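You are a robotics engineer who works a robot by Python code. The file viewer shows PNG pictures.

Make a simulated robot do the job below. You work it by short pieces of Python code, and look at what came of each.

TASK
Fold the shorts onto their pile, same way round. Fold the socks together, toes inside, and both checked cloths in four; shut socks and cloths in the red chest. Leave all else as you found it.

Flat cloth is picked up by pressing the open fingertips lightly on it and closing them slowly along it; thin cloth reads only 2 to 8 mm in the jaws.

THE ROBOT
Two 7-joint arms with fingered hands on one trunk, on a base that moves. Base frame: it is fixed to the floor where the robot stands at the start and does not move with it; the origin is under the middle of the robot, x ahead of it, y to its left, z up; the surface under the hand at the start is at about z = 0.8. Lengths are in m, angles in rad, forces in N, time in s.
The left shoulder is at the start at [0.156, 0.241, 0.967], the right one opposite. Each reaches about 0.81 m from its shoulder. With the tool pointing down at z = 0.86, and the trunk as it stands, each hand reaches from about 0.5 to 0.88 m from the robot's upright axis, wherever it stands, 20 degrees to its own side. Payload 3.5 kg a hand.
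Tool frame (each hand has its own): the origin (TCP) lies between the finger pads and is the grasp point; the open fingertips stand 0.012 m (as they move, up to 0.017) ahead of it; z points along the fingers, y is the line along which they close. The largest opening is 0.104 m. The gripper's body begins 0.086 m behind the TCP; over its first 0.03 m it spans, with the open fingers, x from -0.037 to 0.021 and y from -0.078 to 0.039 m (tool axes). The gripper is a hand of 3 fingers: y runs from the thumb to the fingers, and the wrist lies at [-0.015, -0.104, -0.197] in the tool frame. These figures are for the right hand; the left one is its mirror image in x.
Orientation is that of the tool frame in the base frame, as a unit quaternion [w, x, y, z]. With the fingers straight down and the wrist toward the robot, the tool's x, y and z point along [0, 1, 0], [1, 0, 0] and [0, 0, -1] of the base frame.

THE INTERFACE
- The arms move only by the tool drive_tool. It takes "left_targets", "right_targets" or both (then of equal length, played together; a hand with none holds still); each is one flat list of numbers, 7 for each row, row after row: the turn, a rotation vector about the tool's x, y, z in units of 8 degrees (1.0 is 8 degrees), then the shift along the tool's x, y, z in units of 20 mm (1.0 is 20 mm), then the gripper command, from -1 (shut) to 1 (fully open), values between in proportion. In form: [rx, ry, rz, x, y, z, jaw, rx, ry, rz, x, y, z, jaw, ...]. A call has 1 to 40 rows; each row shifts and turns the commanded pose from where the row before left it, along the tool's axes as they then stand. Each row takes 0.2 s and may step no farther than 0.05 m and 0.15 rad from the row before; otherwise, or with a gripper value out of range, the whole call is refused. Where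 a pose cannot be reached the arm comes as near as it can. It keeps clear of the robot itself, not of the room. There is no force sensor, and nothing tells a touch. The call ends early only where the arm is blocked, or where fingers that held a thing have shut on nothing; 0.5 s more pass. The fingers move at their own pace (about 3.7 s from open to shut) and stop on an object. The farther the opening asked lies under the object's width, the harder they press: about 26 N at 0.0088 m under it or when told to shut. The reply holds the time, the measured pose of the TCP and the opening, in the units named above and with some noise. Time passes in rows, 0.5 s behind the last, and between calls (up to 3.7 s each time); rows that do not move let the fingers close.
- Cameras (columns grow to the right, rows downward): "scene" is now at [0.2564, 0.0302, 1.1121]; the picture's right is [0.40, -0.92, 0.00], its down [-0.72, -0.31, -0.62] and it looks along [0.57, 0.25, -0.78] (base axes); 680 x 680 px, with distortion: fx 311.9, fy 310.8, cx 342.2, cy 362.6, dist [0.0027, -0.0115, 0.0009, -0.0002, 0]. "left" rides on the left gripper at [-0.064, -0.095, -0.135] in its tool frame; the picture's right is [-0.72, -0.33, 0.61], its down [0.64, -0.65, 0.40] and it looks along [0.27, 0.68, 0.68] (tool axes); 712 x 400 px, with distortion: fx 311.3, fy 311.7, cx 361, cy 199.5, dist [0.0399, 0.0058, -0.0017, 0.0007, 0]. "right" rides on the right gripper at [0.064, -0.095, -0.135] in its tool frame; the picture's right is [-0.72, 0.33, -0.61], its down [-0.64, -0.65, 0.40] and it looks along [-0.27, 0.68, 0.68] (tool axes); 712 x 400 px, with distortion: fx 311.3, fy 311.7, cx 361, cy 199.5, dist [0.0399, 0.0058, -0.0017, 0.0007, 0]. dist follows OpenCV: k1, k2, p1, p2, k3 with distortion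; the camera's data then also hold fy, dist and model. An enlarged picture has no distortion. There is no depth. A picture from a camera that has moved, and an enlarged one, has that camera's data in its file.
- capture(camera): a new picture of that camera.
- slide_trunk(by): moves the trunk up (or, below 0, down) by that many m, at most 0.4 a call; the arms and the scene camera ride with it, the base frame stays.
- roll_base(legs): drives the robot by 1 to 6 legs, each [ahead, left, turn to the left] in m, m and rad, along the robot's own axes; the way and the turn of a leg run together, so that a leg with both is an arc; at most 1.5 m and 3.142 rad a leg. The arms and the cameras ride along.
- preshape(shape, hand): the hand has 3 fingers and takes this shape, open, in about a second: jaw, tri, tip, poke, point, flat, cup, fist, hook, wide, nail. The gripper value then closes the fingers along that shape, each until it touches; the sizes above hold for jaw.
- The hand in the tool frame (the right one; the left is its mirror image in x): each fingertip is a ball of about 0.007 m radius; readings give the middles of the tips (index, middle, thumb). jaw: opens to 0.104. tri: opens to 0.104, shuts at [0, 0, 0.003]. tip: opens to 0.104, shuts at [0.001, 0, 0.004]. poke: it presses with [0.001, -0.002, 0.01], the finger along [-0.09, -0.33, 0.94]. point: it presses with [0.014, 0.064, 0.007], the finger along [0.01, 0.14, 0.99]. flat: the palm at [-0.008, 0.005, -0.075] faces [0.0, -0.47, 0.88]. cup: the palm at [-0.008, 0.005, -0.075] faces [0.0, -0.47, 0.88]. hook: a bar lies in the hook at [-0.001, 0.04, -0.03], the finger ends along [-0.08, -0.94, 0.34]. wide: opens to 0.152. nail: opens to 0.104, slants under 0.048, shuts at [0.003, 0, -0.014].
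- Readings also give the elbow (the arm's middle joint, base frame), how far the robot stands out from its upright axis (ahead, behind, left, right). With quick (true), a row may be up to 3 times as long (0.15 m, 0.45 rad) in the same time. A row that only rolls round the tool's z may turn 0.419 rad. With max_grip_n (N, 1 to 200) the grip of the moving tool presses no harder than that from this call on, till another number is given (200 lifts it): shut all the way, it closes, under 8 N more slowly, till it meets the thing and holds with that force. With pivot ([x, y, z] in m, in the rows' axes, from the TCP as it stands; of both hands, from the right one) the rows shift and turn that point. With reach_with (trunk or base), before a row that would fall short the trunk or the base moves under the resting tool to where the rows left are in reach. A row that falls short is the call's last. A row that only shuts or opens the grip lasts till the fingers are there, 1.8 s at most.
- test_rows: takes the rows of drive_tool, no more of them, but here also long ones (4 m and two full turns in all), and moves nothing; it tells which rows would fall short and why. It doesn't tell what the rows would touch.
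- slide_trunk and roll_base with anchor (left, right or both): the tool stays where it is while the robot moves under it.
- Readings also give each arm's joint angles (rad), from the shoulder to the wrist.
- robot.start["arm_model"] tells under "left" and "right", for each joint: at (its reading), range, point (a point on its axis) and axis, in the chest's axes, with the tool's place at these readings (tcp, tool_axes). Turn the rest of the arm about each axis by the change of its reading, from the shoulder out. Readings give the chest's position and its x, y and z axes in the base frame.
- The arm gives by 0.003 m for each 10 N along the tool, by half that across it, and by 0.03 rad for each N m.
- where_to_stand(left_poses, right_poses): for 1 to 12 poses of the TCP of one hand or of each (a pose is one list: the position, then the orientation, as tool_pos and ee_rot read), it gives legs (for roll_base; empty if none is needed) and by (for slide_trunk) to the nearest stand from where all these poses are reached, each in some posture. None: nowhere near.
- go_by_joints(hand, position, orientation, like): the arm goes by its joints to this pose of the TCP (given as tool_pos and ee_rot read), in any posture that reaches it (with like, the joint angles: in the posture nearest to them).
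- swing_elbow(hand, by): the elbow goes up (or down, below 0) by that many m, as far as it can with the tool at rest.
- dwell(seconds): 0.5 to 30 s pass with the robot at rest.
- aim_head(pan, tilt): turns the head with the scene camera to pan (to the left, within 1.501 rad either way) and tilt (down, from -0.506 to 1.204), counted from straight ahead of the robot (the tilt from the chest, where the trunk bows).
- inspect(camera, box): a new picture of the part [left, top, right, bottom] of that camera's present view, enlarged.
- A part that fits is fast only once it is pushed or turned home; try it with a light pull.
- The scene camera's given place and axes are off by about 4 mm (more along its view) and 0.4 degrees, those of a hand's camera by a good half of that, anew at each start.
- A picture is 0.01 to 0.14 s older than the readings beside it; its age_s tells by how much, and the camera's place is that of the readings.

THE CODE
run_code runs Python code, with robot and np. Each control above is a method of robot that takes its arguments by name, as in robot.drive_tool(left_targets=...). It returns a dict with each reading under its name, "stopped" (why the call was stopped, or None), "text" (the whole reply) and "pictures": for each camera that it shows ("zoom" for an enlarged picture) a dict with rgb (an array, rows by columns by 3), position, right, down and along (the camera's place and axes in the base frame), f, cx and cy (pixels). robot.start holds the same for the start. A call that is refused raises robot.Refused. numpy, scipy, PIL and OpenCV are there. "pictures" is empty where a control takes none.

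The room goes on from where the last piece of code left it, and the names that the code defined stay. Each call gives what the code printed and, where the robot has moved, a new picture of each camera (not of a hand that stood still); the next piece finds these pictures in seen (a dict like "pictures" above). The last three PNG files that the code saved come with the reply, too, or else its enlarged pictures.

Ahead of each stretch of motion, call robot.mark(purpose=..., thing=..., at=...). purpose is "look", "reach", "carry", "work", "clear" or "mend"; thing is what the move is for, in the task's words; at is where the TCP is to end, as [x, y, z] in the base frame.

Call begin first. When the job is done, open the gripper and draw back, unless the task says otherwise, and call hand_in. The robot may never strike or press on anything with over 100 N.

Request:
begin()

```text
The code runs in /workdir/runs/start0.
clock: 0.0
left_tool_pos: [0.486, 0.2932, 1.0129]
left_ee_rot: [0.001, 0.707, 0.708, -0.001]
left_width: 0.1037
left_shape: jaw
left_fingertips: [[-0.0061, 0.0583, 0.0027], [0.0107, 0.0593, 0.0038], [0.0001, -0.0597, 0.0018]]
left_joint angles: [2.639, 1.187, -1.401, 2.1, 1.682, -1.737, 0.925]
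left_elbow: [0.261, 0.51, 1.058]
right_tool_pos: [0.4843, -0.1676, 1.022]
right_ee_rot: [-0.001, 0.707, 0.707, -0.001]
right_width: 0.1035
right_shape: jaw
right_fingertips: [[0.006, 0.058, 0.0036], [-0.0106, 0.0595, 0.0042], [0.0003, -0.0584, 0.002]]
right_joint angles: [2.67, 0.806, -1.412, 2.084, -1.429, 1.728, -1.85]
right_elbow: [0.326, -0.439, 1.12]
trunk travel left (down, up): [-0.069, 0.685]
robot x, y, heading: [0.0024, -0.001, 0.0]
stands out: [0.56, 0.24, 0.58, 0.5]
chest position: [0.137, 0.0, 0.9745]
chest axes: [[0.9248, 0.0, -0.3805], [0.0, 1.0, 0.0], [0.3805, 0.0, 0.9248]]
head pan, tilt: [0.407, 0.897]
at 0 s; pictures: scene, right, left
```

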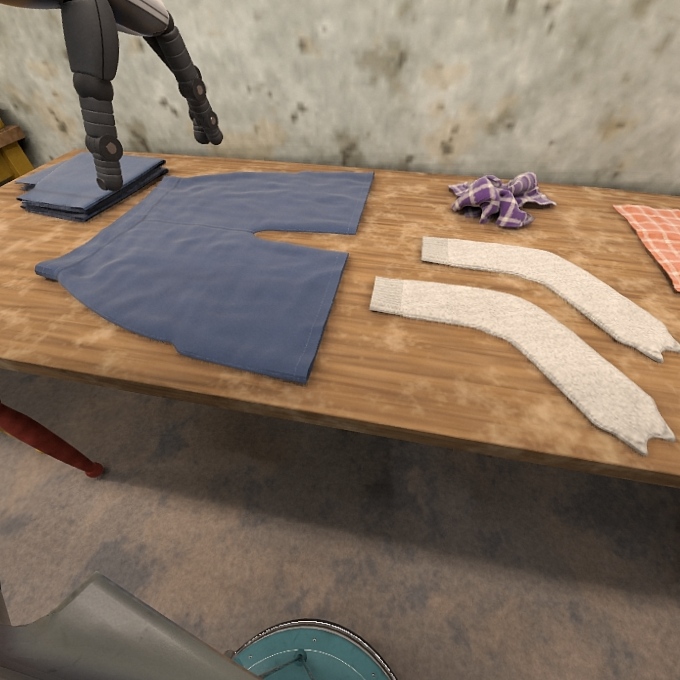

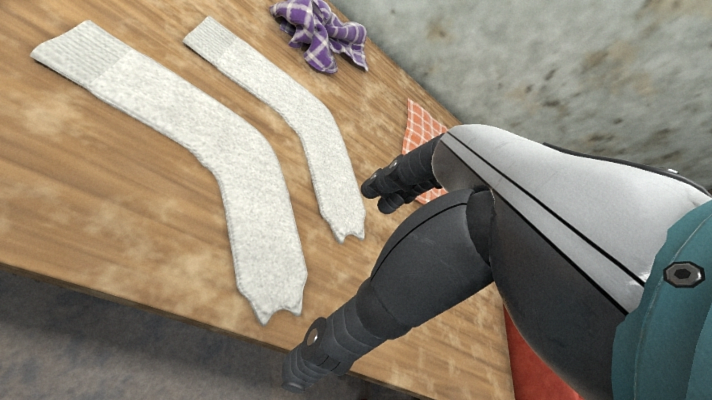

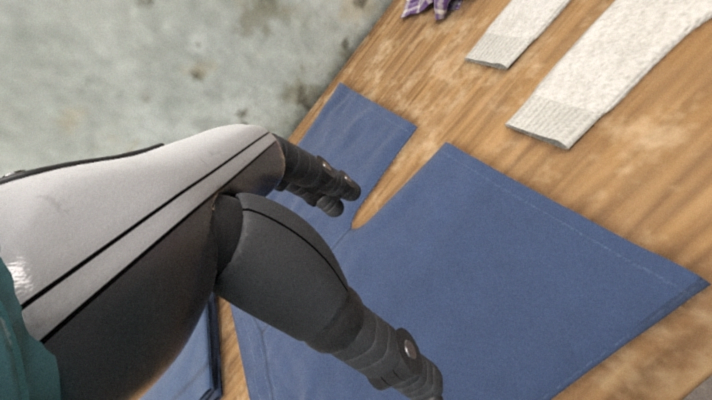

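```python
import pprint
s=robot.start
for k,v in s.items():
    if k not in('pictures','text'): print(k, v)
for k,p in s['pictures'].items():
    print(k,{a:b for a,b in p.items() if a!='rgb'})
print([m for m in dir(robot) if not m.startswith('_')])
```

```text
stopped None
clock 0.0
left_tool_pos [0.486, 0.2932, 1.0129]
left_ee_rot [0.001, 0.707, 0.708, -0.001]
left_width 0.1037
left_shape jaw
left_fingertips [[-0.0061, 0.0583, 0.0027], [0.0107, 0.0593, 0.0038], [0.0001, -0.0597, 0.0018]]
left_joint angles [2.639, 1.187, -1.401, 2.1, 1.682, -1.737, 0.925]
left_elbow [0.261, 0.51, 1.058]
right_tool_pos [0.4843, -0.1676, 1.022]
right_ee_rot [-0.001, 0.707, 0.707, -0.001]
right_width 0.1035
right_shape jaw
right_fingertips [[0.006, 0.058, 0.0036], [-0.0106, 0.0595, 0.0042], [0.0003, -0.0584, 0.002]]
right_joint angles [2.67, 0.806, -1.412, 2.084, -1.429, 1.728, -1.85]
right_elbow [0.326, -0.439, 1.12]
trunk travel left (down, up) [-0.069, 0.685]
robot x, y, heading [0.0024, -0.001, 0.0]
stands out [0.56, 0.24, 0.58, 0.5]
chest position [0.137, 0.0, 0.9745]
chest axes [[0.9248, 0.0, -0.3805], [0.0, 1.0, 0.0], [0.3805, 0.0, 0.9248]]
head pan, tilt [0.407, 0.897]
arm_model {'left': {'at': [2.63929, 1.1877, -1.40185, 2.10015, 1.68302, -1.73608, 0.92468], 'range': [[-1.15192, 2.96706], [-0.40143, 2.56563], [-2.56563, 2.56563], [0.03491, 2.51327], [-2.86234, 2.86234], [-2.00713, 2.00713], [-3.00197, 3.00197]], 'point': [[0.02, 0.1735, 0.0], [0.02, 0.2405, 0.0], [0.0363, 0.3244, 0.0296], [0.0827, 0.5097, 0.1242], [0.1058, 0.4572, 0.1982], [0.1365, 0.3084, 0.311], [0.1838, 0.3084, 0.283]], 'axis': [[0.0, -1.0, 0.0], [-0.8764, 0.0, 0.4815], [-0.18, -0.9275, -0.3277], [0.9391, -0.0629, -0.338], [-0.1619, 0.7865, -0.596], [-0.4065, -0.6035, -0.6859], [-0.8603, 0.0, 0.5098]], 'slides':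 [False, False, False, False, False, False, False], 'tcp': [0.3081, 0.2932, 0.1683], 'tool_axes': [[-0.0009, 1.0, -0.0016], [0.9249, 0.0014, 0.3802], [0.3802, -0.0011, -0.9249]]}, 'right': {'at': [2.67053, 0.80669, -1.41145, 2.0841, -1.42908, 1.7277, -1.84987], 'range': [[-1.15192, 2.96706], [-0.40143, 2.56563], [-2.56563, 2.56563], [0.03491, 2.51327], [-2.86234, 2.86234], [-2.00713, 2.00713], [-3.00197, 3.00197]], 'point': [[0.02, -0.1735, 0.0], [0.02, -0.2405, 0.0], [0.0484, -0.3058, 0.0558], [0.12, -0.4386, 0.2063], [0.1308, -0.3625, 0.2596], [0.1316, -0.1827, 0.3189], [0.1789, -0.1827, 0.2908]], 'axis': [[0.0, -1.0, 0.0], [0.8911, 0.0, -0.4539], [0.314, -0.722, 0.6165], [-0.9318, -0.1098, 0.3461], [0.0045, 0.9497, 0.3132], [-0.4909, 0.275, -0.8267], [0.8598, -0.0001, -0.5106]], 'slides': [False, False, False, False, False, False, False], 'tcp': [0.3031, -0.1676, 0.176], 'tool_axes': [[-0.0002, 1.0, -0.0005], [0.9253, 0.0003, 0.3794], [0.3794, -0.0004, -0.9253]]}}
scene {'position': array([0.2564, 0.0302, 1.1121]), 'right': array([ 0.3958, -0.9183,  0.    ]), 'down': array([-0.718 , -0.3094, -0.6235]), 'along': array([ 0.5726,  0.2468, -0.7818]), 'f': 311.9, 'cx': 342.2, 'cy': 362.6, 'fy': 310.8, 'dist': array([ 0.0027, -0.0115,  0.0009, -0.0002,  0.    ]), 'model': 'radial', 'age_s': 0.04}
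right {'position': array([ 0.3902, -0.1039,  1.1569]), 'right': array([ 0.3269, -0.7183,  0.6142]), 'down': array([-0.6539, -0.6411, -0.4017]), 'along': array([ 0.6823, -0.2703, -0.6792]), 'f': 311.3, 'cx': 361.0, 'cy': 199.5, 'fy': 311.7, 'dist': array([ 0.0399,  0.0058, -0.0017,  0.0007,  0.    ]), 'model': 'radial', 'age_s': 0.029}
left {'position': array([0.3916, 0.2298, 1.1471]), 'right': array([-0.3262, -0.7209, -0.6114]), 'down': array([-0.6535,  0.6394, -0.4052]), 'along': array([ 0.6831,  0.2674, -0.6797]), 'f': 311.3, 'cx': 361.0, 'cy': 199.5, 'fy': 311.7, 'dist': array([ 0.0399,  0.0058, -0.0017,  0.0007,  0.    ]), 'model': 'radial', 'age_s': 0.019}
['Refused', 'start']
at 0 s; pictures: none, as the robot has not moved
```

```python
import cv2, numpy as np
from PIL import Image, ImageDraw
from scipy.spatial.transform import Rotation as Rot
np.set_printoptions(precision=4,suppress=True,linewidth=160)
def K(p): return np.array([[p['f'],0,p['cx']],[0,p.get('fy',p['f']),p['cy']],[0,0,1.]])
def Dd(p): 
    d=p.get('dist',None)
    return np.zeros(5) if d is None else np.array(d,float)
def RC(p): return np.array([p['right'],p['down'],p['along']],float)
def ray(p,uv):
    n=cv2.undistortPoints(np.array(uv,float).reshape(-1,1,2),K(p),Dd(p)).reshape(-1,2)
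    d=np.c_[n,np.ones(len(n))]@RC(p)
    return d/np.linalg.norm(d,axis=1)[:,None]
def onz(p,uv,z=0.8):
    d=ray(p,uv); o=np.array(p['position'])
    r=o+d*((z-o[2])/d[:,2])[:,None]
    return r if np.ndim(uv)>1 else r[0]
def proj(p,P):
    P=np.array(P,float); Q=(P.reshape(-1,3)-p['position'])@RC(p).T
    uv=cv2.projectPoints(Q,np.zeros(3),np.zeros(3),K(p),Dd(p))[0].reshape(-1,2)
    uv[Q[:,2]<=0.01]=-1e4
    return uv if P.ndim>1 else uv[0]
def tri(*obs):
    A=np.zeros((3,3));b=np.zeros(3);L=[]
    for p,uv in obs:
        d=ray(p,uv)[0];o=np.array(p['position']);M=np.eye(3)-np.outer(d,d);A+=M;b+=M@o;L.append((M,o))
    x=np.linalg.solve(A,b)
    return x,[float(np.linalg.norm(M@(x-o))) for M,o in L]
def save(img,name):
    Image.fromarray(np.asarray(img).astype(np.uint8)).save(name)
def ortho(p,x0,x1,y0,y1,z=0.8,res=0.001,grid=0.05,name=None):
    xs=np.arange(x1,x0,-res);ys=np.arange(y1,y0,-res)
    X,Y=np.meshgrid(xs,ys,indexing='ij')
    P=np.stack([X,Y,np.full_like(X,z)],-1).reshape(-1,3)
    Q=(P-p['position'])@RC(p).T
    a=Q[:,0]/Q[:,2];b=Q[:,1]/Q[:,2];r2=a*a+b*b;k1,k2,p1,p2,k3=Dd(p)
    f=1+k1*r2+k2*r2*r2
    u=(a*f+2*p1*a*b+p2*(r2+2*a*a))*p['f']+p['cx'];v=(b*f+p1*(r2+2*b*b)+2*p2*a*b)*p.get('fy',p['f'])+p['cy']
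    bad=(Q[:,2]<0.01)|(r2>3.2);u[bad]=-10;v[bad]=-10
    im=cv2.remap(np.ascontiguousarray(p['rgb']).astype(np.uint8),u.reshape(X.shape).astype(np.float32),v.reshape(X.shape).astype(np.float32),cv2.INTER_CUBIC)
    if grid:
        ov=im.copy()
        for x in np.arange(np.ceil(x0/grid-1e-6)*grid,x1,grid):
            r=int(round((x1-x)/res));cv2.line(ov,(0,r),(im.shape[1],r),(255,255,0),1)
        for y in np.arange(np.ceil(y0/grid-1e-6)*grid,y1,grid):
            c=int(round((y1-y)/res));cv2.line(ov,(c,0),(c,im.shape[0]),(255,255,0),1)
        im=cv2.addWeighted(im,0.75,ov,0.25,0)
        for x in np.arange(np.ceil(x0/grid-1e-6)*grid,x1,grid):
            r=int(round((x1-x)/res));cv2.putText(im,'%.2f'%x,(2,r-2),0,0.38,(0,255,255),1)
        for y in np.arange(np.ceil(y0/grid-1e-6)*grid,y1,grid):
            c=int(round((y1-y)/res));cv2.putText(im,'%.2f'%y,(c-14,11),0,0.38,(0,255,255),1)
    if name: save(im,name)
    return im
S0=robot.start['pictures']
robot.mark(purpose='look',thing='red chest and checked cloths',at=[0.484,-0.168,1.022])
r=robot.aim_head(pan=-0.6,tilt=0.6)
print(r['text'])
A1=r['pictures']['scene'] if r['pictures'] else robot.capture(camera='scene')['pictures']['scene']
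save(A1['rgb'],'a1.png')
```

```text
clock: 1.7
left_tool_pos: [0.486, 0.2932, 1.0129]
left_ee_rot: [0.001, 0.707, 0.708, -0.001]
left_width: 0.1037
left_shape: jaw
left_fingertips: [[-0.0061, 0.0583, 0.0027], [0.0107, 0.0593, 0.0038], [0.0001, -0.0597, 0.0018]]
left_joint angles: [2.639, 1.187, -1.401, 2.1, 1.682, -1.737, 0.925]
left_elbow: [0.261, 0.51, 1.058]
right_tool_pos: [0.4843, -0.1676, 1.022]
right_ee_rot: [-0.001, 0.707, 0.707, -0.001]
right_width: 0.1035
right_shape: jaw
right_fingertips: [[0.006, 0.058, 0.0036], [-0.0106, 0.0595, 0.0042], [0.0003, -0.0584, 0.002]]
right_joint angles: [2.67, 0.806, -1.412, 2.084, -1.429, 1.728, -1.85]
right_elbow: [0.326, -0.439, 1.12]
trunk travel left (down, up): [-0.069, 0.685]
robot x, y, heading: [0.0024, -0.001, 0.0]
stands out: [0.56, 0.24, 0.58, 0.5]
chest position: [0.137, 0.0, 0.9745]
chest axes: [[0.9248, 0.0, -0.3805], [0.0, 1.0, 0.0], [0.3805, 0.0, 0.9248]]
head pan, tilt: [-0.6, 0.6]
at 2 s; pictures: scene, a1.png
```

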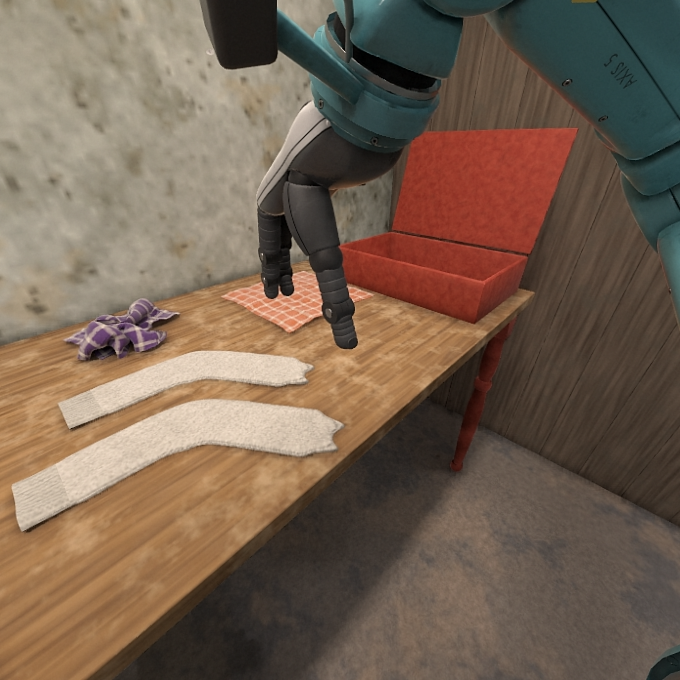

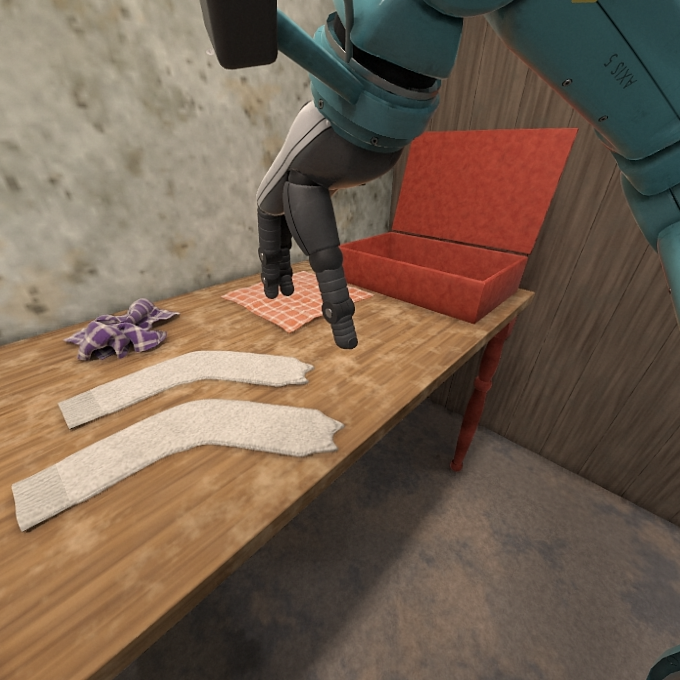

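```python
print(tri((S0['scene'],(306,383)),(S0['left'],(709,284))))
print(tri((S0['scene'],(348,253)),(S0['left'],(447,143))))
print(tri((S0['scene'],(356,234)),(S0['left'],(417,127))))
print(tri((S0['scene'],(374,173)),(S0['left'],(341,83))))
print(tri((S0['scene'],(370,309)),(S0['left'],(569,149)),(S0['right'],(31,55)),(A1,(22,530))))
print(tri((S0['scene'],(646,454)),(S0['right'],(263,325)),(A1,(339,449))))
print(tri((S0['scene'],(422,260)),(S0['left'],(506,69)),(S0['right'],(184,41)),(A1,(70,429))))
a=ortho(S0['scene'],0.3,1.2,-0.5,1.2,res=0.0015,name='o1.png')
a=ortho(A1,0.3,1.2,-1.2,0.3,res=0.0015,name='o2.png')
```

```text
(array([0.4315, 0.1522, 0.8111]), [0.0003164430491685493, 0.00031644304916855363])
(array([0.6976, 0.2099, 0.8143]), [0.0003964475154515481, 0.000396447515451528])
(array([0.7714, 0.2247, 0.8075]), [0.0007452577808518614, 0.0007452577808517019])
(array([1.0263, 0.2808, 0.8186]), [0.0003817357570719012, 0.00038173575707182])
(array([0.5864, 0.1282, 0.8083]), [0.00043618352218341, 0.0033426467117104717, 0.005298015314554225, 0.005037217652991317])
(array([ 0.4989, -0.2092,  0.7996]), [0.0023031356619081607, 0.0018491805306620345, 0.0019698507663062762])
(array([0.7399, 0.0903, 0.8062]), [0.0005075272954918021, 0.002480613022020966, 0.004488081294266541, 0.004471040948540594])
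at 2 s; pictures: o1.png, o2.png
```

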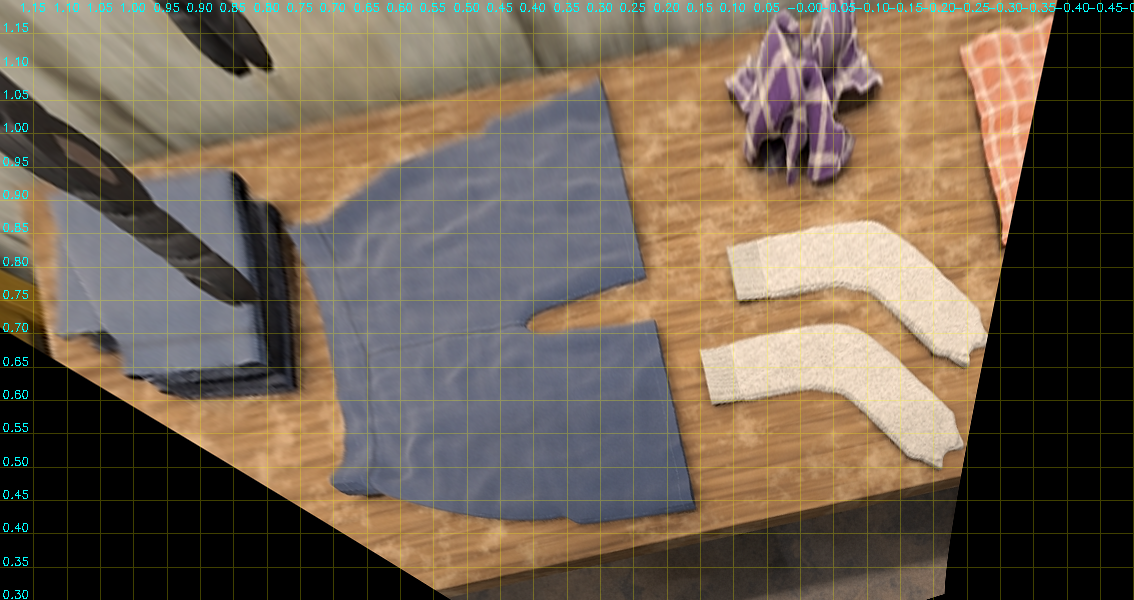

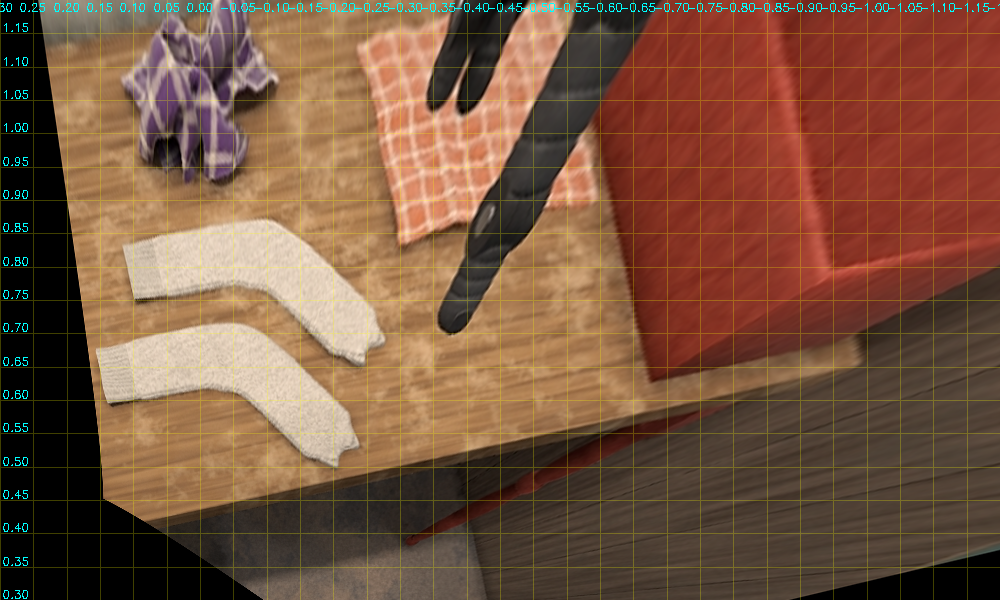

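```python
def look(cam='scene'):
    return robot.capture(camera=cam)['pictures'][cam]
def zoom(cam,box,name=None):
    p=robot.inspect(camera=cam,box=[int(b) for b in box])['pictures']['zoom']
    if name: save(p['rgb'],name)
    return p
Z1=zoom('scene',[300,100,600,400],'z1.png')
Z2=zoom('scene',[40,260,200,420],'z2.png')
robot.mark(purpose='look',thing='pile of shorts',at=[0.486,0.293,1.013])
r=robot.aim_head(pan=0.95,tilt=0.6)
A2=r['pictures']['scene']
```

```text
Traceback (most recent call last):
  File "code4", line 12, in <module>
    A2=r['pictures']['scene']
       ~~~~~~~~~~~~~^^^^^^^^^
KeyError: 'scene'
at 4 s; pictures: scene, z1.png, z2.png
```

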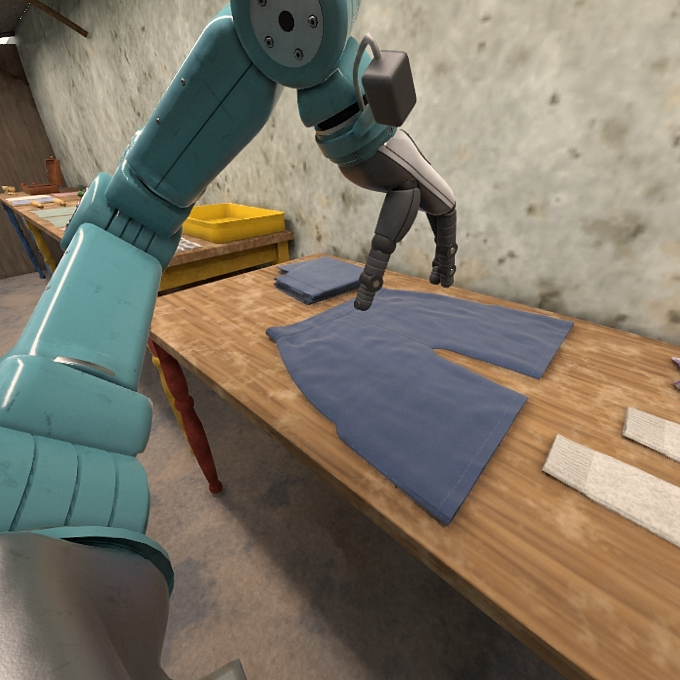

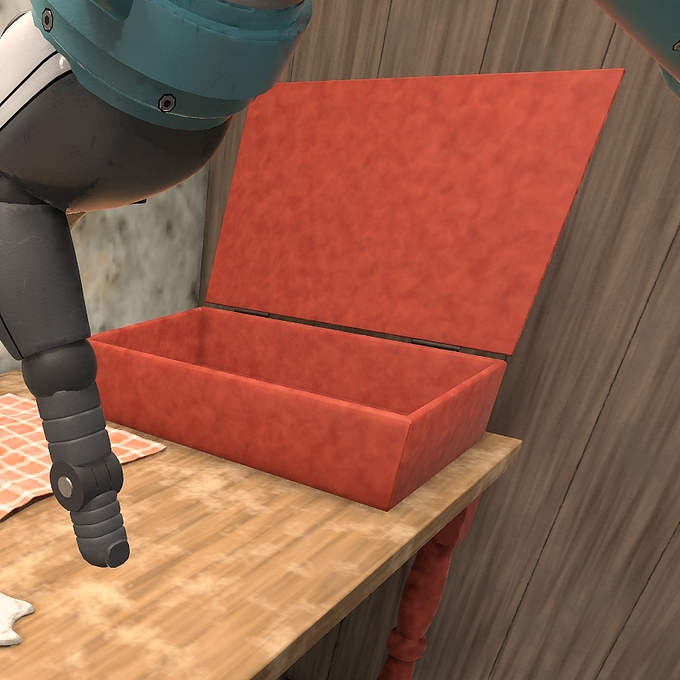

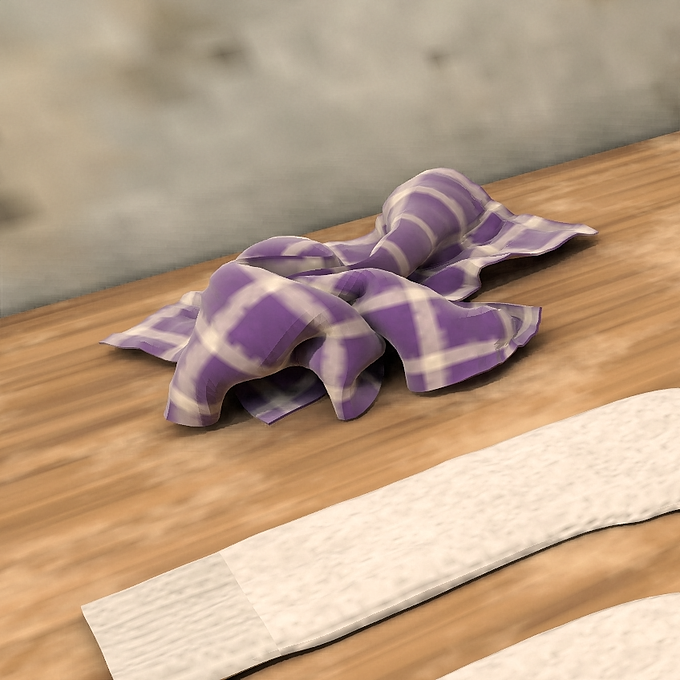

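```python
A2=look()
Z3=zoom('scene',[262,225,382,345],'z3.png')
Z4=zoom('scene',[250,250,590,590],'z4.png')
print({a:b for a,b in A2.items() if a!='rgb'})
a=ortho(Z3,0.5,1.0,0.65,1.2,z=0.83,res=0.0007,name='o1.png')
```

```text
{'position': array([0.2383, 0.0726, 1.137 ]), 'right': array([ 0.8123, -0.5832,  0.    ]), 'down': array([-0.3291, -0.4584, -0.8256]), 'along': array([ 0.4815,  0.6707, -0.5643]), 'f': 311.9, 'cx': 342.2, 'cy': 362.6, 'fy': 310.8, 'dist': array([ 0.0027, -0.0115,  0.0009, -0.0002,  0.    ]), 'model': 'radial', 'age_s': 0.038}
at 4 s; pictures: z3.png, z4.png, o1.png
```

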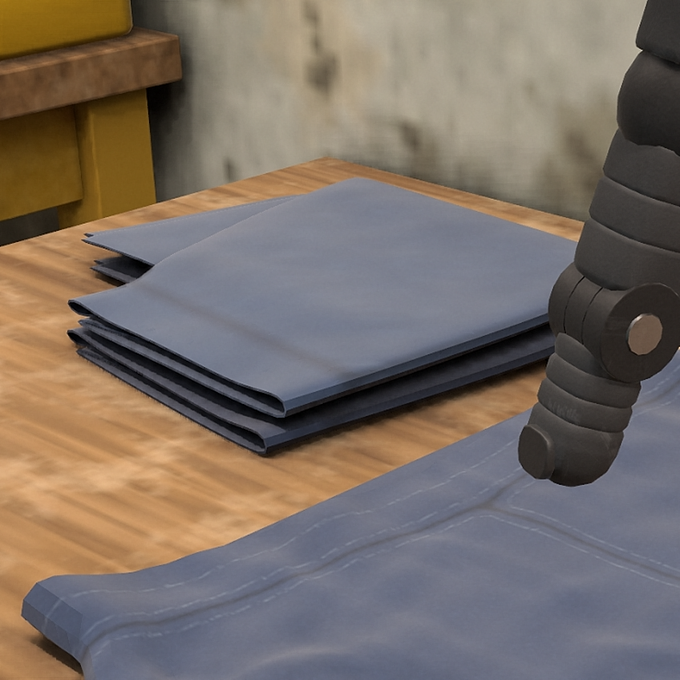

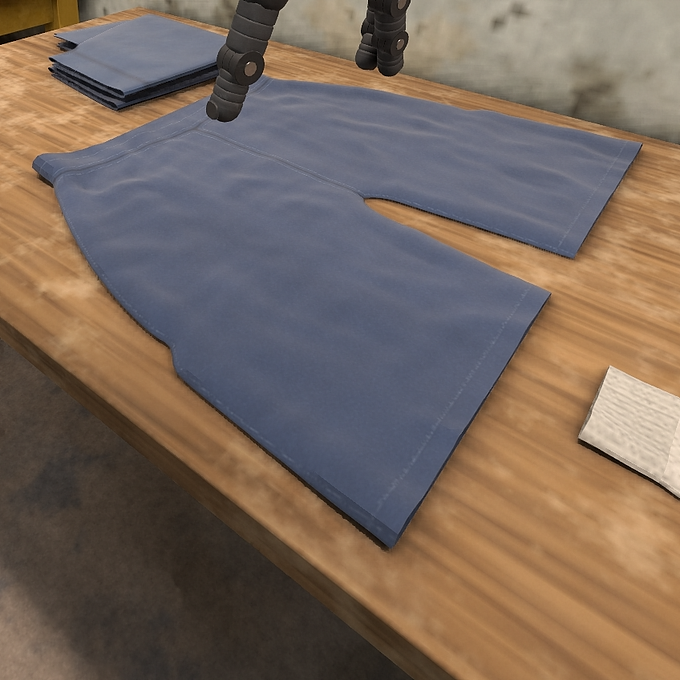

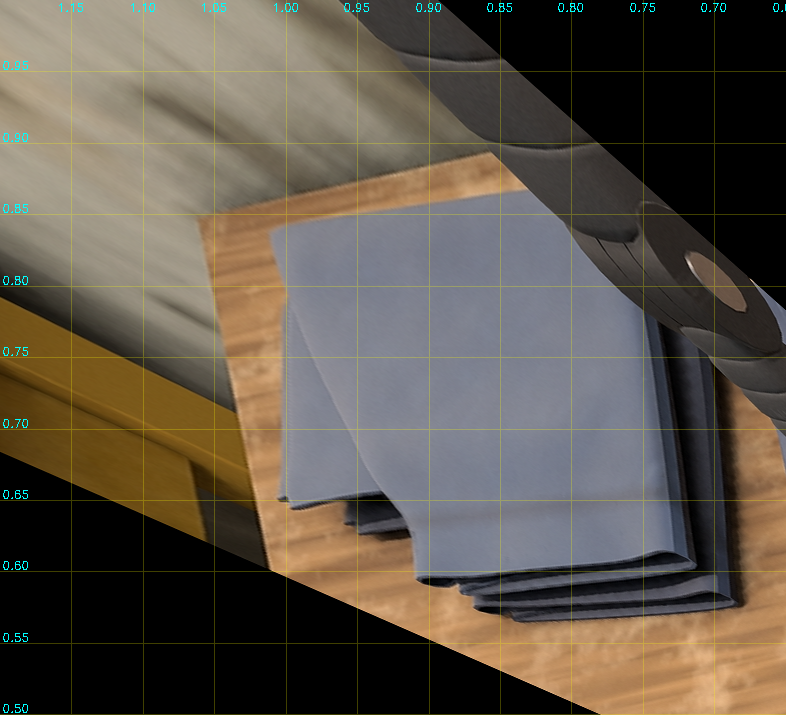

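```python
Z5=zoom('scene',[268,255,328,315],'z5.png')
robot.mark(purpose='look',thing='room between base and table',at=[0.486,0.293,1.013])
r=robot.aim_head(pan=0.0,tilt=1.2)
A3=look()
print({a:b for a,b in A3.items() if a!='rgb'})
print(robot.where_to_stand(right_poses=[[1.05,0.3,0.81,0,0.707,0.707,0]])['text'])
print(robot.test_rows(right_targets=[0,0,0,0,20,10,1])['text'])
```

```text
{'position': array([ 0.2425, -0.0001,  1.0918]), 'right': array([-0.0002, -1.    ,  0.    ]), 'down': array([-0.9324,  0.0002, -0.3615]), 'along': array([ 0.3615, -0.0001, -0.9324]), 'f': 311.9, 'cx': 342.2, 'cy': 362.6, 'fy': 310.8, 'dist': array([ 0.0027, -0.0115,  0.0009, -0.0002,  0.    ]), 'model': 'radial', 'age_s': 0.033}
legs: [[0.3, 0.15, 0.0], [0.0, 0.0, 1.047]]
by: 0.2
right hand would fall short: row 1 (row 1: the arm is stretched; short by 0.055 m and 0.0 rad; no clear posture reaches the last pose from here; it does with the base 0.1 m ahead and 0.0 to the left; with reach_with the robot looks for a place from which the rows are in reach)
right fingertips at the last pose, as now bent (base frame): [[0.942, -0.162, 0.818], [0.943, -0.179, 0.817], [0.825, -0.168, 0.819]]
at 5 s; pictures: scene, z5.png
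```

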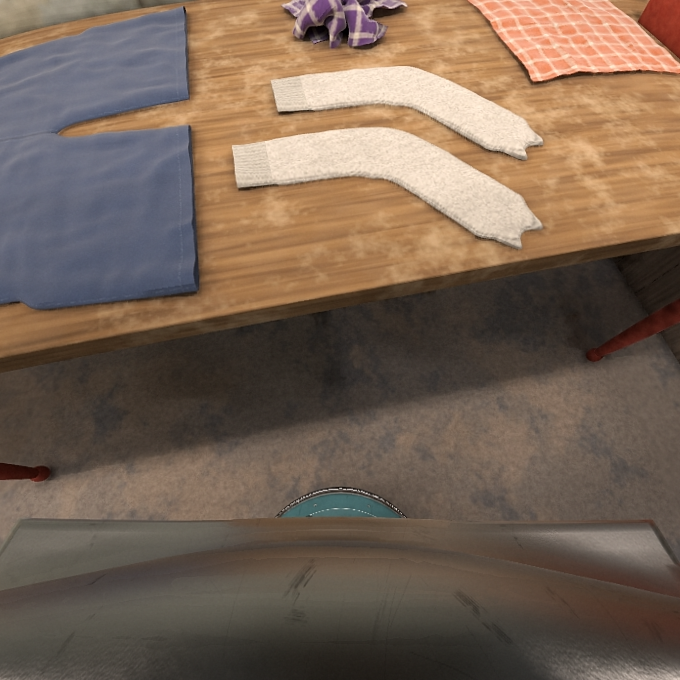

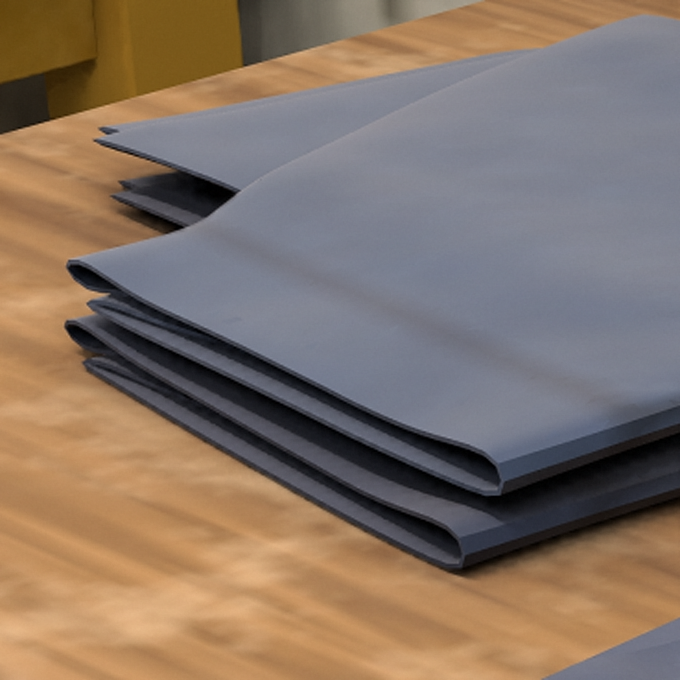

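```python
e=onz(A3,[(0,359),(200,324),(400,287),(679,232)],0.8);print(e)
e2=onz(S0['scene'],[(0,359),(300,409),(679,475)],0.8);print(e2)
E=np.r_[e,e2];c=np.polyfit(E[:,1],E[:,0],1);print(c,np.degrees(np.arctan(-c[0])))
# table height by matching ortho views
def match(pa,pb,box,zs):
    out=[]
    for z in zs:
        a=cv2.cvtColor(ortho(pa,*box,z=z,grid=0),cv2.COLOR_RGB2GRAY).astype(np.float32)
        b=cv2.cvtColor(ortho(pb,*box,z=z,grid=0),cv2.COLOR_RGB2GRAY).astype(np.float32)
        a=cv2.GaussianBlur(a,(0,0),1.5)-cv2.GaussianBlur(a,(0,0),10);b=cv2.GaussianBlur(b,(0,0),1.5)-cv2.GaussianBlur(b,(0,0),10)
        m=20;res=cv2.matchTemplate(a,b[m:-m,m:-m],cv2.TM_CCOEFF_NORMED);_,mx,_,loc=cv2.minMaxLoc(res)
        out.append((z,round(mx,2),loc[0]-m,loc[1]-m))
    return out
print(match(S0['scene'],S0['right'],(0.46,0.6,-0.12,0.06),[0.79,0.795,0.8,0.805,0.81]))
print(match(A3,S0['right'],(0.46,0.6,-0.12,0.06),[0.79,0.795,0.8,0.805,0.81]))
print(match(S0['left'],S0['right'],(0.55,0.85,0.02,0.14),[0.79,0.795,0.8,0.805,0.81]))
print(match(S0['scene'],A3,(0.46,0.6,-0.12,0.06),[0.79,0.795,0.8,0.805,0.81]))
```

```text
[[ 0.36    0.3497  0.8   ]
 [ 0.3995  0.1498  0.8   ]
 [ 0.4458 -0.0642  0.8   ]
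 [ 0.5288 -0.4141  0.8   ]]
[[ 0.3135  0.5433  0.8   ]
 [ 0.4034  0.1461  0.8   ]
 [ 0.4863 -0.2402  0.8   ]]
[-0.2214  0.4345] 12.482696869364874
[(0.79, 0.83, 1, -2), (0.795, 0.84, -1, 1), (0.8, 0.84, -2, 3), (0.805, 0.83, -4, 5), (0.81, 0.82, -6, 8)]
[(0.79, 0.82, -1, -6), (0.795, 0.83, -3, -3), (0.8, 0.83, -4, 0), (0.805, 0.83, -5, 2), (0.81, 0.82, -6, 5)]
[(0.79, 0.89, 17, 3), (0.795, 0.89, 12, 3), (0.8, 0.89, 7, 3), (0.805, 0.89, 2, 3), (0.81, 0.87, -2, 3)]
[(0.79, 0.99, 2, 5), (0.795, 0.99, 2, 4), (0.8, 0.98, 1, 4), (0.805, 0.99, 1, 3), (0.81, 0.98, 0, 2)]
at 5 s; pictures: none, as the robot has not moved
```

```python
TH=np.radians(12.5); RT=Rot.from_euler('z',TH).as_matrix()   # table axes (u,v,z) -> base
def B(p): return np.asarray(p,float)@RT.T
def T(p): return np.asarray(p,float)@RT
def tp(p):
    q=dict(p)
    for k in('position','right','down','along'): q[k]=T(p[k])
    return q
def orthoT(p,*a,**k): return ortho(tp(p),*a,**k)
def onT(p,uv,z=0.8): return T(onz(p,uv,z))
AM=robot.start['arm_model']
def fk(hand,q):
    m=AM[hand];R=np.eye(3);t=np.zeros(3);pts=[];axs=[]
    for i in range(7):
        a=np.array(m['axis'][i]);a/=np.linalg.norm(a);p=np.array(m['point'][i])
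        pts.append(R@p+t);axs.append(R@a)
        Ri=Rot.from_rotvec(a*(q[i]-m['at'][i])).as_matrix()
        t=R@(p-Ri@p)+t;R=R@Ri
    return R@np.array(m['tcp'])+t,R@np.array(m['tool_axes']).T,np.array(pts),np.array(axs)
def ik(hand,P,R,q0=None,it=120):
    m=AM[hand];q=np.array(m['at'] if q0 is None else q0,float);lo,hi=np.array(m['range']).T
    lo=lo+0.03;hi=hi-0.03
    for k in range(it):
        p,r,pts,axs=fk(hand,q)
        e=np.r_[P-p,0.25*Rot.from_matrix(R@r.T).as_rotvec()]
        if np.linalg.norm(e)<3e-4: break
        J=np.r_[np.cross(axs,p-pts).T,0.25*axs.T]
        w=np.ones(7)
        for _ in range(3):
            Jw=J*w;dq=w*(Jw.T@np.linalg.solve(Jw@Jw.T+2e-4*np.eye(6),e))
            bad=((q<=lo+1e-6)&(dq<0))|((q>=hi-1e-6)&(dq>0))
            if not bad.any():break
            w[bad]=0
        dq*=min(1,0.3/np.abs(dq).max());q=np.clip(q+dq,lo,hi)
    return q,np.linalg.norm(e),pts[3]
R0=np.array([[0,1,0],[1,0,0],[0,0,-1.]]).T
def ori(yaw=0,pitch=0,roll=0):
    # table axes; yaw about up, pitch>0: fingers lean toward the closing direction +y (ahead), roll about the closing line
    return Rot.from_euler('z',yaw,degrees=True).as_matrix()@Rot.from_euler('y',-pitch,degrees=True).as_matrix()@Rot.from_euler('x',roll,degrees=True).as_matrix()@R0
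CH=np.array(robot.start['chest position']);CA=np.array(robot.start['chest axes']).T
for hand,y in(('right',-0.24),):
  for yaw,pitch in((0,0),(0,20),(0,-20),(0,40),(45,0),(-45,0),(90,0)):
    ok=[]
    for x in np.arange(0.2,1.05,0.02):
        q,e,el=ik(hand,CA.T@(np.array([x,y,0.81])-CH),CA.T@ori(yaw,pitch))
        if e<0.002: ok.append(round(x,2))
    print(hand,y,yaw,pitch,ok[:1],ok[-1:],len(ok))
a=orthoT(A2,0.38,1.2,-0.05,1.05,z=0.805,res=0.001,name='o1.png')
a=orthoT(S0['scene'],0.38,1.2,-0.5,0.7,z=0.805,res=0.001,name='o2.png')
```

```text
right -0.24 0 0 [np.float64(0.5)] [np.float64(0.84)] 18
right -0.24 0 20 [np.float64(0.58)] [np.float64(0.9)] 17
right -0.24 0 -20 [np.float64(0.42)] [np.float64(0.76)] 18
right -0.24 0 40 [np.float64(0.92)] [np.float64(0.94)] 2
code8:34: RuntimeWarning: divide by zero encountered in scalar divide
  dq*=min(1,0.3/np.abs(dq).max());q=np.clip(q+dq,lo,hi)
right -0.24 45 0 [np.float64(0.44)] [np.float64(0.5)] 4
right -0.24 -45 0 [np.float64(0.48)] [np.float64(0.82)] 18
right -0.24 90 0 [] [] 0
at 5 s; pictures: o1.png, o2.png
```

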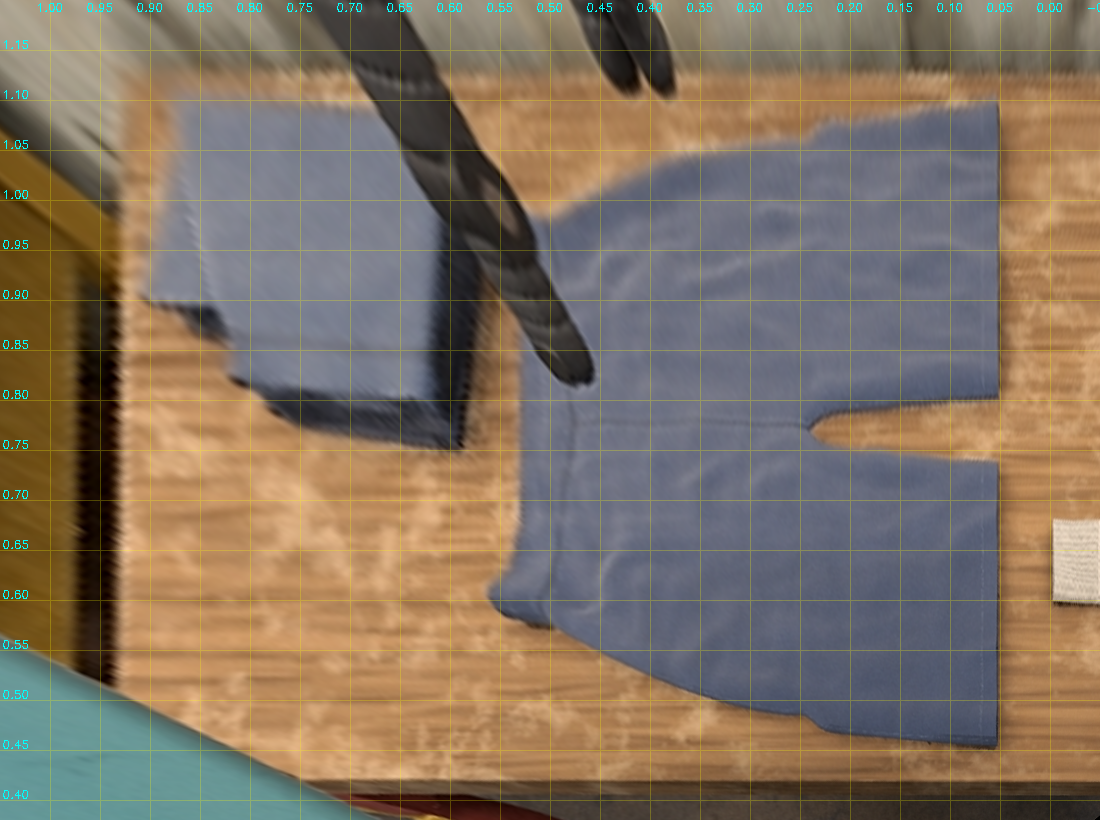

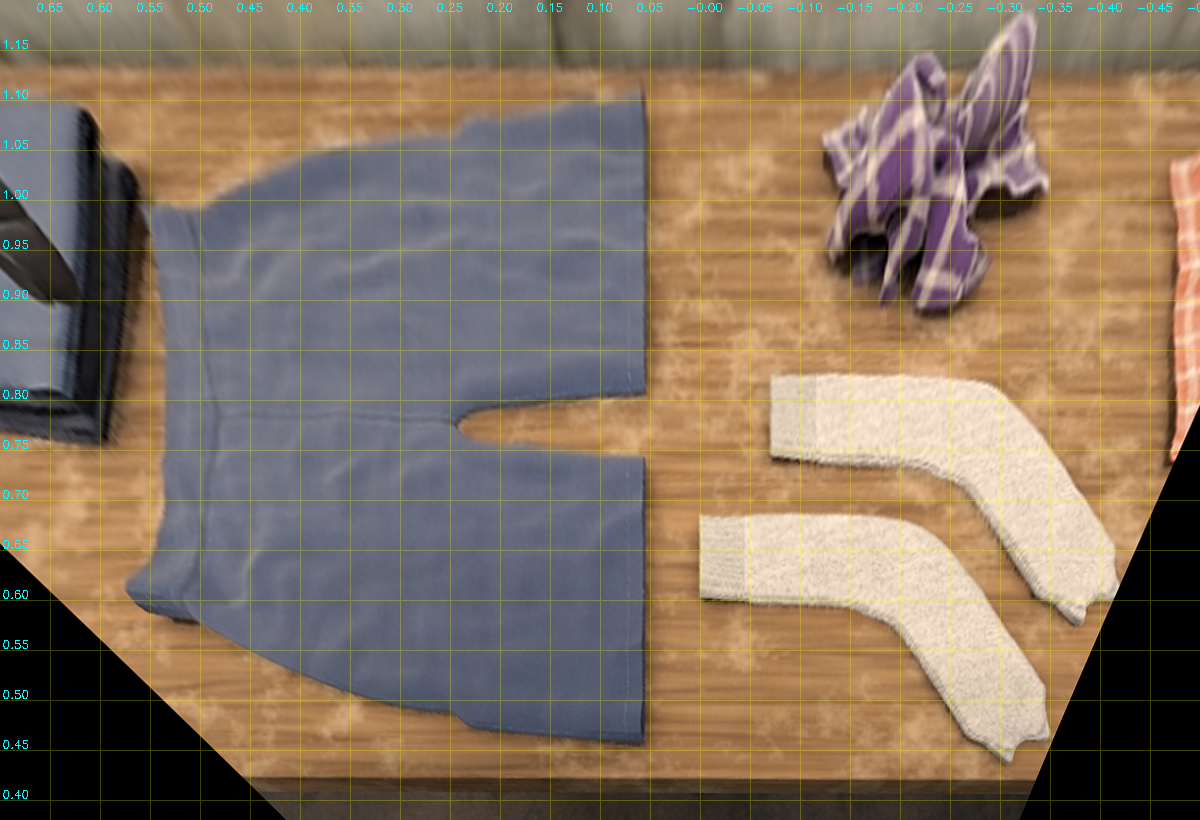

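```python
def nrm(a): a=np.asarray(a,float);return a/np.linalg.norm(a)
def rv(a,t): 
    x,y,z=a;Kx=np.array([[0,-z,y],[z,0,-x],[-y,x,0]]);return np.eye(3)+np.sin(t)*Kx+(1-np.cos(t))*Kx@Kx
def cr(a,b): return np.array([a[1]*b[2]-a[2]*b[1],a[2]*b[0]-a[0]*b[2],a[0]*b[1]-a[1]*b[0]])
def sp1(a,p,q):
    p=p-a*(a@p);q=q-a*(a@q);return np.arctan2(a@cr(p,q),p@q)
def dec3(R,a1,a2,a3):
    q=R@a3;c=a1@a2;al=(c*(a2@a3)-a1@q)/(c*c-1);be=(c*(a1@q)-a2@a3)/(c*c-1);n=cr(a1,a2)
    g2=(1-al*al-be*be-2*al*be*c)/(n@n);out=[]
    for s in(1,-1):
        z=al*a1+be*a2+s*np.sqrt(max(g2,0))*n
        t2=sp1(a2,a3,z);t1=sp1(a1,z,q);R3=(rv(a1,t1)@rv(a2,t2)).T@R
        out.append(np.array([t1,t2,sp1(a3,a2,R3@a2)]))
    return out
GEO={}
for h in AM:
    m=AM[h];ax=np.array([nrm(a) for a in m['axis']]);pt=np.array(m['point']);Rt=np.array(m['tool_axes']).T
    q4=np.linspace(m['range'][3][0],m['range'][3][1],400)
    W=np.array([pt[3]+rv(ax[3],t-m['at'][3])@(pt[5]-pt[3]) for t in q4]);d=np.linalg.norm(W-pt[1],axis=1)
    i=d.argmax()
    GEO[h]=dict(ax=ax,pt=pt,Rt=Rt,wt=Rt.T@(pt[5]-np.array(m['tcp'])),q4=q4[i:][::-1],d=d[i:][::-1],at=np.array(m['at']),lo=np.array(m['range'])[:,0],hi=np.array(m['range'])[:,1])
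    print(h,GEO[h]['wt'],d.min(),d.max())
def iks(h,P,R,n=36):
    # chest frame; returns list of (q,elbow,margin)
    g=GEO[h];ax,pt=g['ax'],g['pt'];S=pt[1];W=P+R@g['wt'];d=np.linalg.norm(W-S)
    if d>g['d'][-1] or d<g['d'][0]: return []
    q4=np.interp(d,g['d'],g['q4']);R4=rv(ax[3],q4-g['at'][3]);w0=nrm(pt[3]+R4@(pt[5]-pt[3])-S);w=nrm(W-S)
    k=cr(w0,w);Ra=rv(nrm(k),np.arctan2(np.linalg.norm(k),w0@w));out=[]
    for ps in np.linspace(-np.pi,np.pi,n,endpoint=False):
        Rs=rv(w,ps)@Ra;Rw=(Rs@R4).T@R@g['Rt'].T
        A=dec3(Rs,*ax[:3]);Bq=dec3(Rw,*ax[4:])
        for a in A:
            for b in Bq:
                q=np.r_[a,q4-g['at'][3],b]+g['at'];mid=(g['lo']+g['hi'])/2;q=(q-mid+np.pi)%(2*np.pi)-np.pi+mid
                mg=min((q-g['lo']).min(),(g['hi']-q).min())
                if mg>0 and q[5]*g['at'][5]>0: out.append((q,S+Rs@(pt[3]-S),mg))
    return out
def rng(h,ch,ca,y,z,R,zel=0.9):
    ok=[]
    for x in np.arange(0.2,1.05,0.02):
        s=[a for a in iks(h,ca.T@(np.array([x,y,z])-ch),ca.T@R,24) if a[2]>0.05 and (ch+ca@a[1])[2]>zel]
        if s: ok.append(round(float(x),2))
    return (ok[0],ok[-1],len(ok)) if ok else None
for nm,ch,ca in(('now',CH,CA),('bow+.15',CH+[0,0,.15],CA),('up1.1',np.array([0,0,1.1]),np.eye(3)),('up1.2',np.array([0,0,1.2]),np.eye(3))):
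    print(nm,[((yw,pi),rng('right',ch,ca,-0.22,0.81,ori(yw,pi))) for yw,pi in((0,0),(0,20),(0,-20),(0,40),(45,0),(-45,0),(90,0))])
```

```text
left [ 0.0151 -0.1044 -0.1972] 0.23489064884462757 0.5828671271204674
right [-0.0151 -0.1045 -0.1973] 0.23491916327213636 0.5828084674464018
now [((0, 0), (0.52, 0.84, 17)), ((0, 20), (0.58, 0.9, 17)), ((0, -20), (0.44, 0.76, 17)), ((0, 40), (0.94, 0.94, 1)), ((45, 0), (0.46, 0.78, 16)), ((-45, 0), (0.48, 0.8, 17)), ((90, 0), (0.38, 0.7, 17))]
bow+.15 [((0, 0), (0.5, 0.82, 17)), ((0, 20), (0.76, 0.88, 7)), ((0, -20), (0.42, 0.76, 18)), ((0, 40), (0.2, 0.9, 25)), ((45, 0), (0.44, 0.78, 18)), ((-45, 0), (0.46, 0.8, 18)), ((90, 0), (0.36, 0.7, 18))]
up1.1 [((0, 0), (0.36, 0.68, 17)), ((0, 20), (0.6, 0.74, 8)), ((0, -20), (0.3, 0.62, 17)), ((0, 40), (0.38, 0.76, 17)), ((45, 0), (0.32, 0.64, 17)), ((-45, 0), (0.32, 0.66, 18)), ((90, 0), (0.22, 0.56, 18))]
up1.2 [((0, 0), (0.4, 0.66, 14)), ((0, 20), (0.26, 0.7, 8)), ((0, -20), (0.24, 0.6, 19)), ((0, 40), (0.2, 0.72, 27)), ((45, 0), (0.24, 0.62, 20)), ((-45, 0), (0.24, 0.64, 21)), ((90, 0), (0.2, 0.54, 18))]
at 5 s; pictures: none, as the robot has not moved
```

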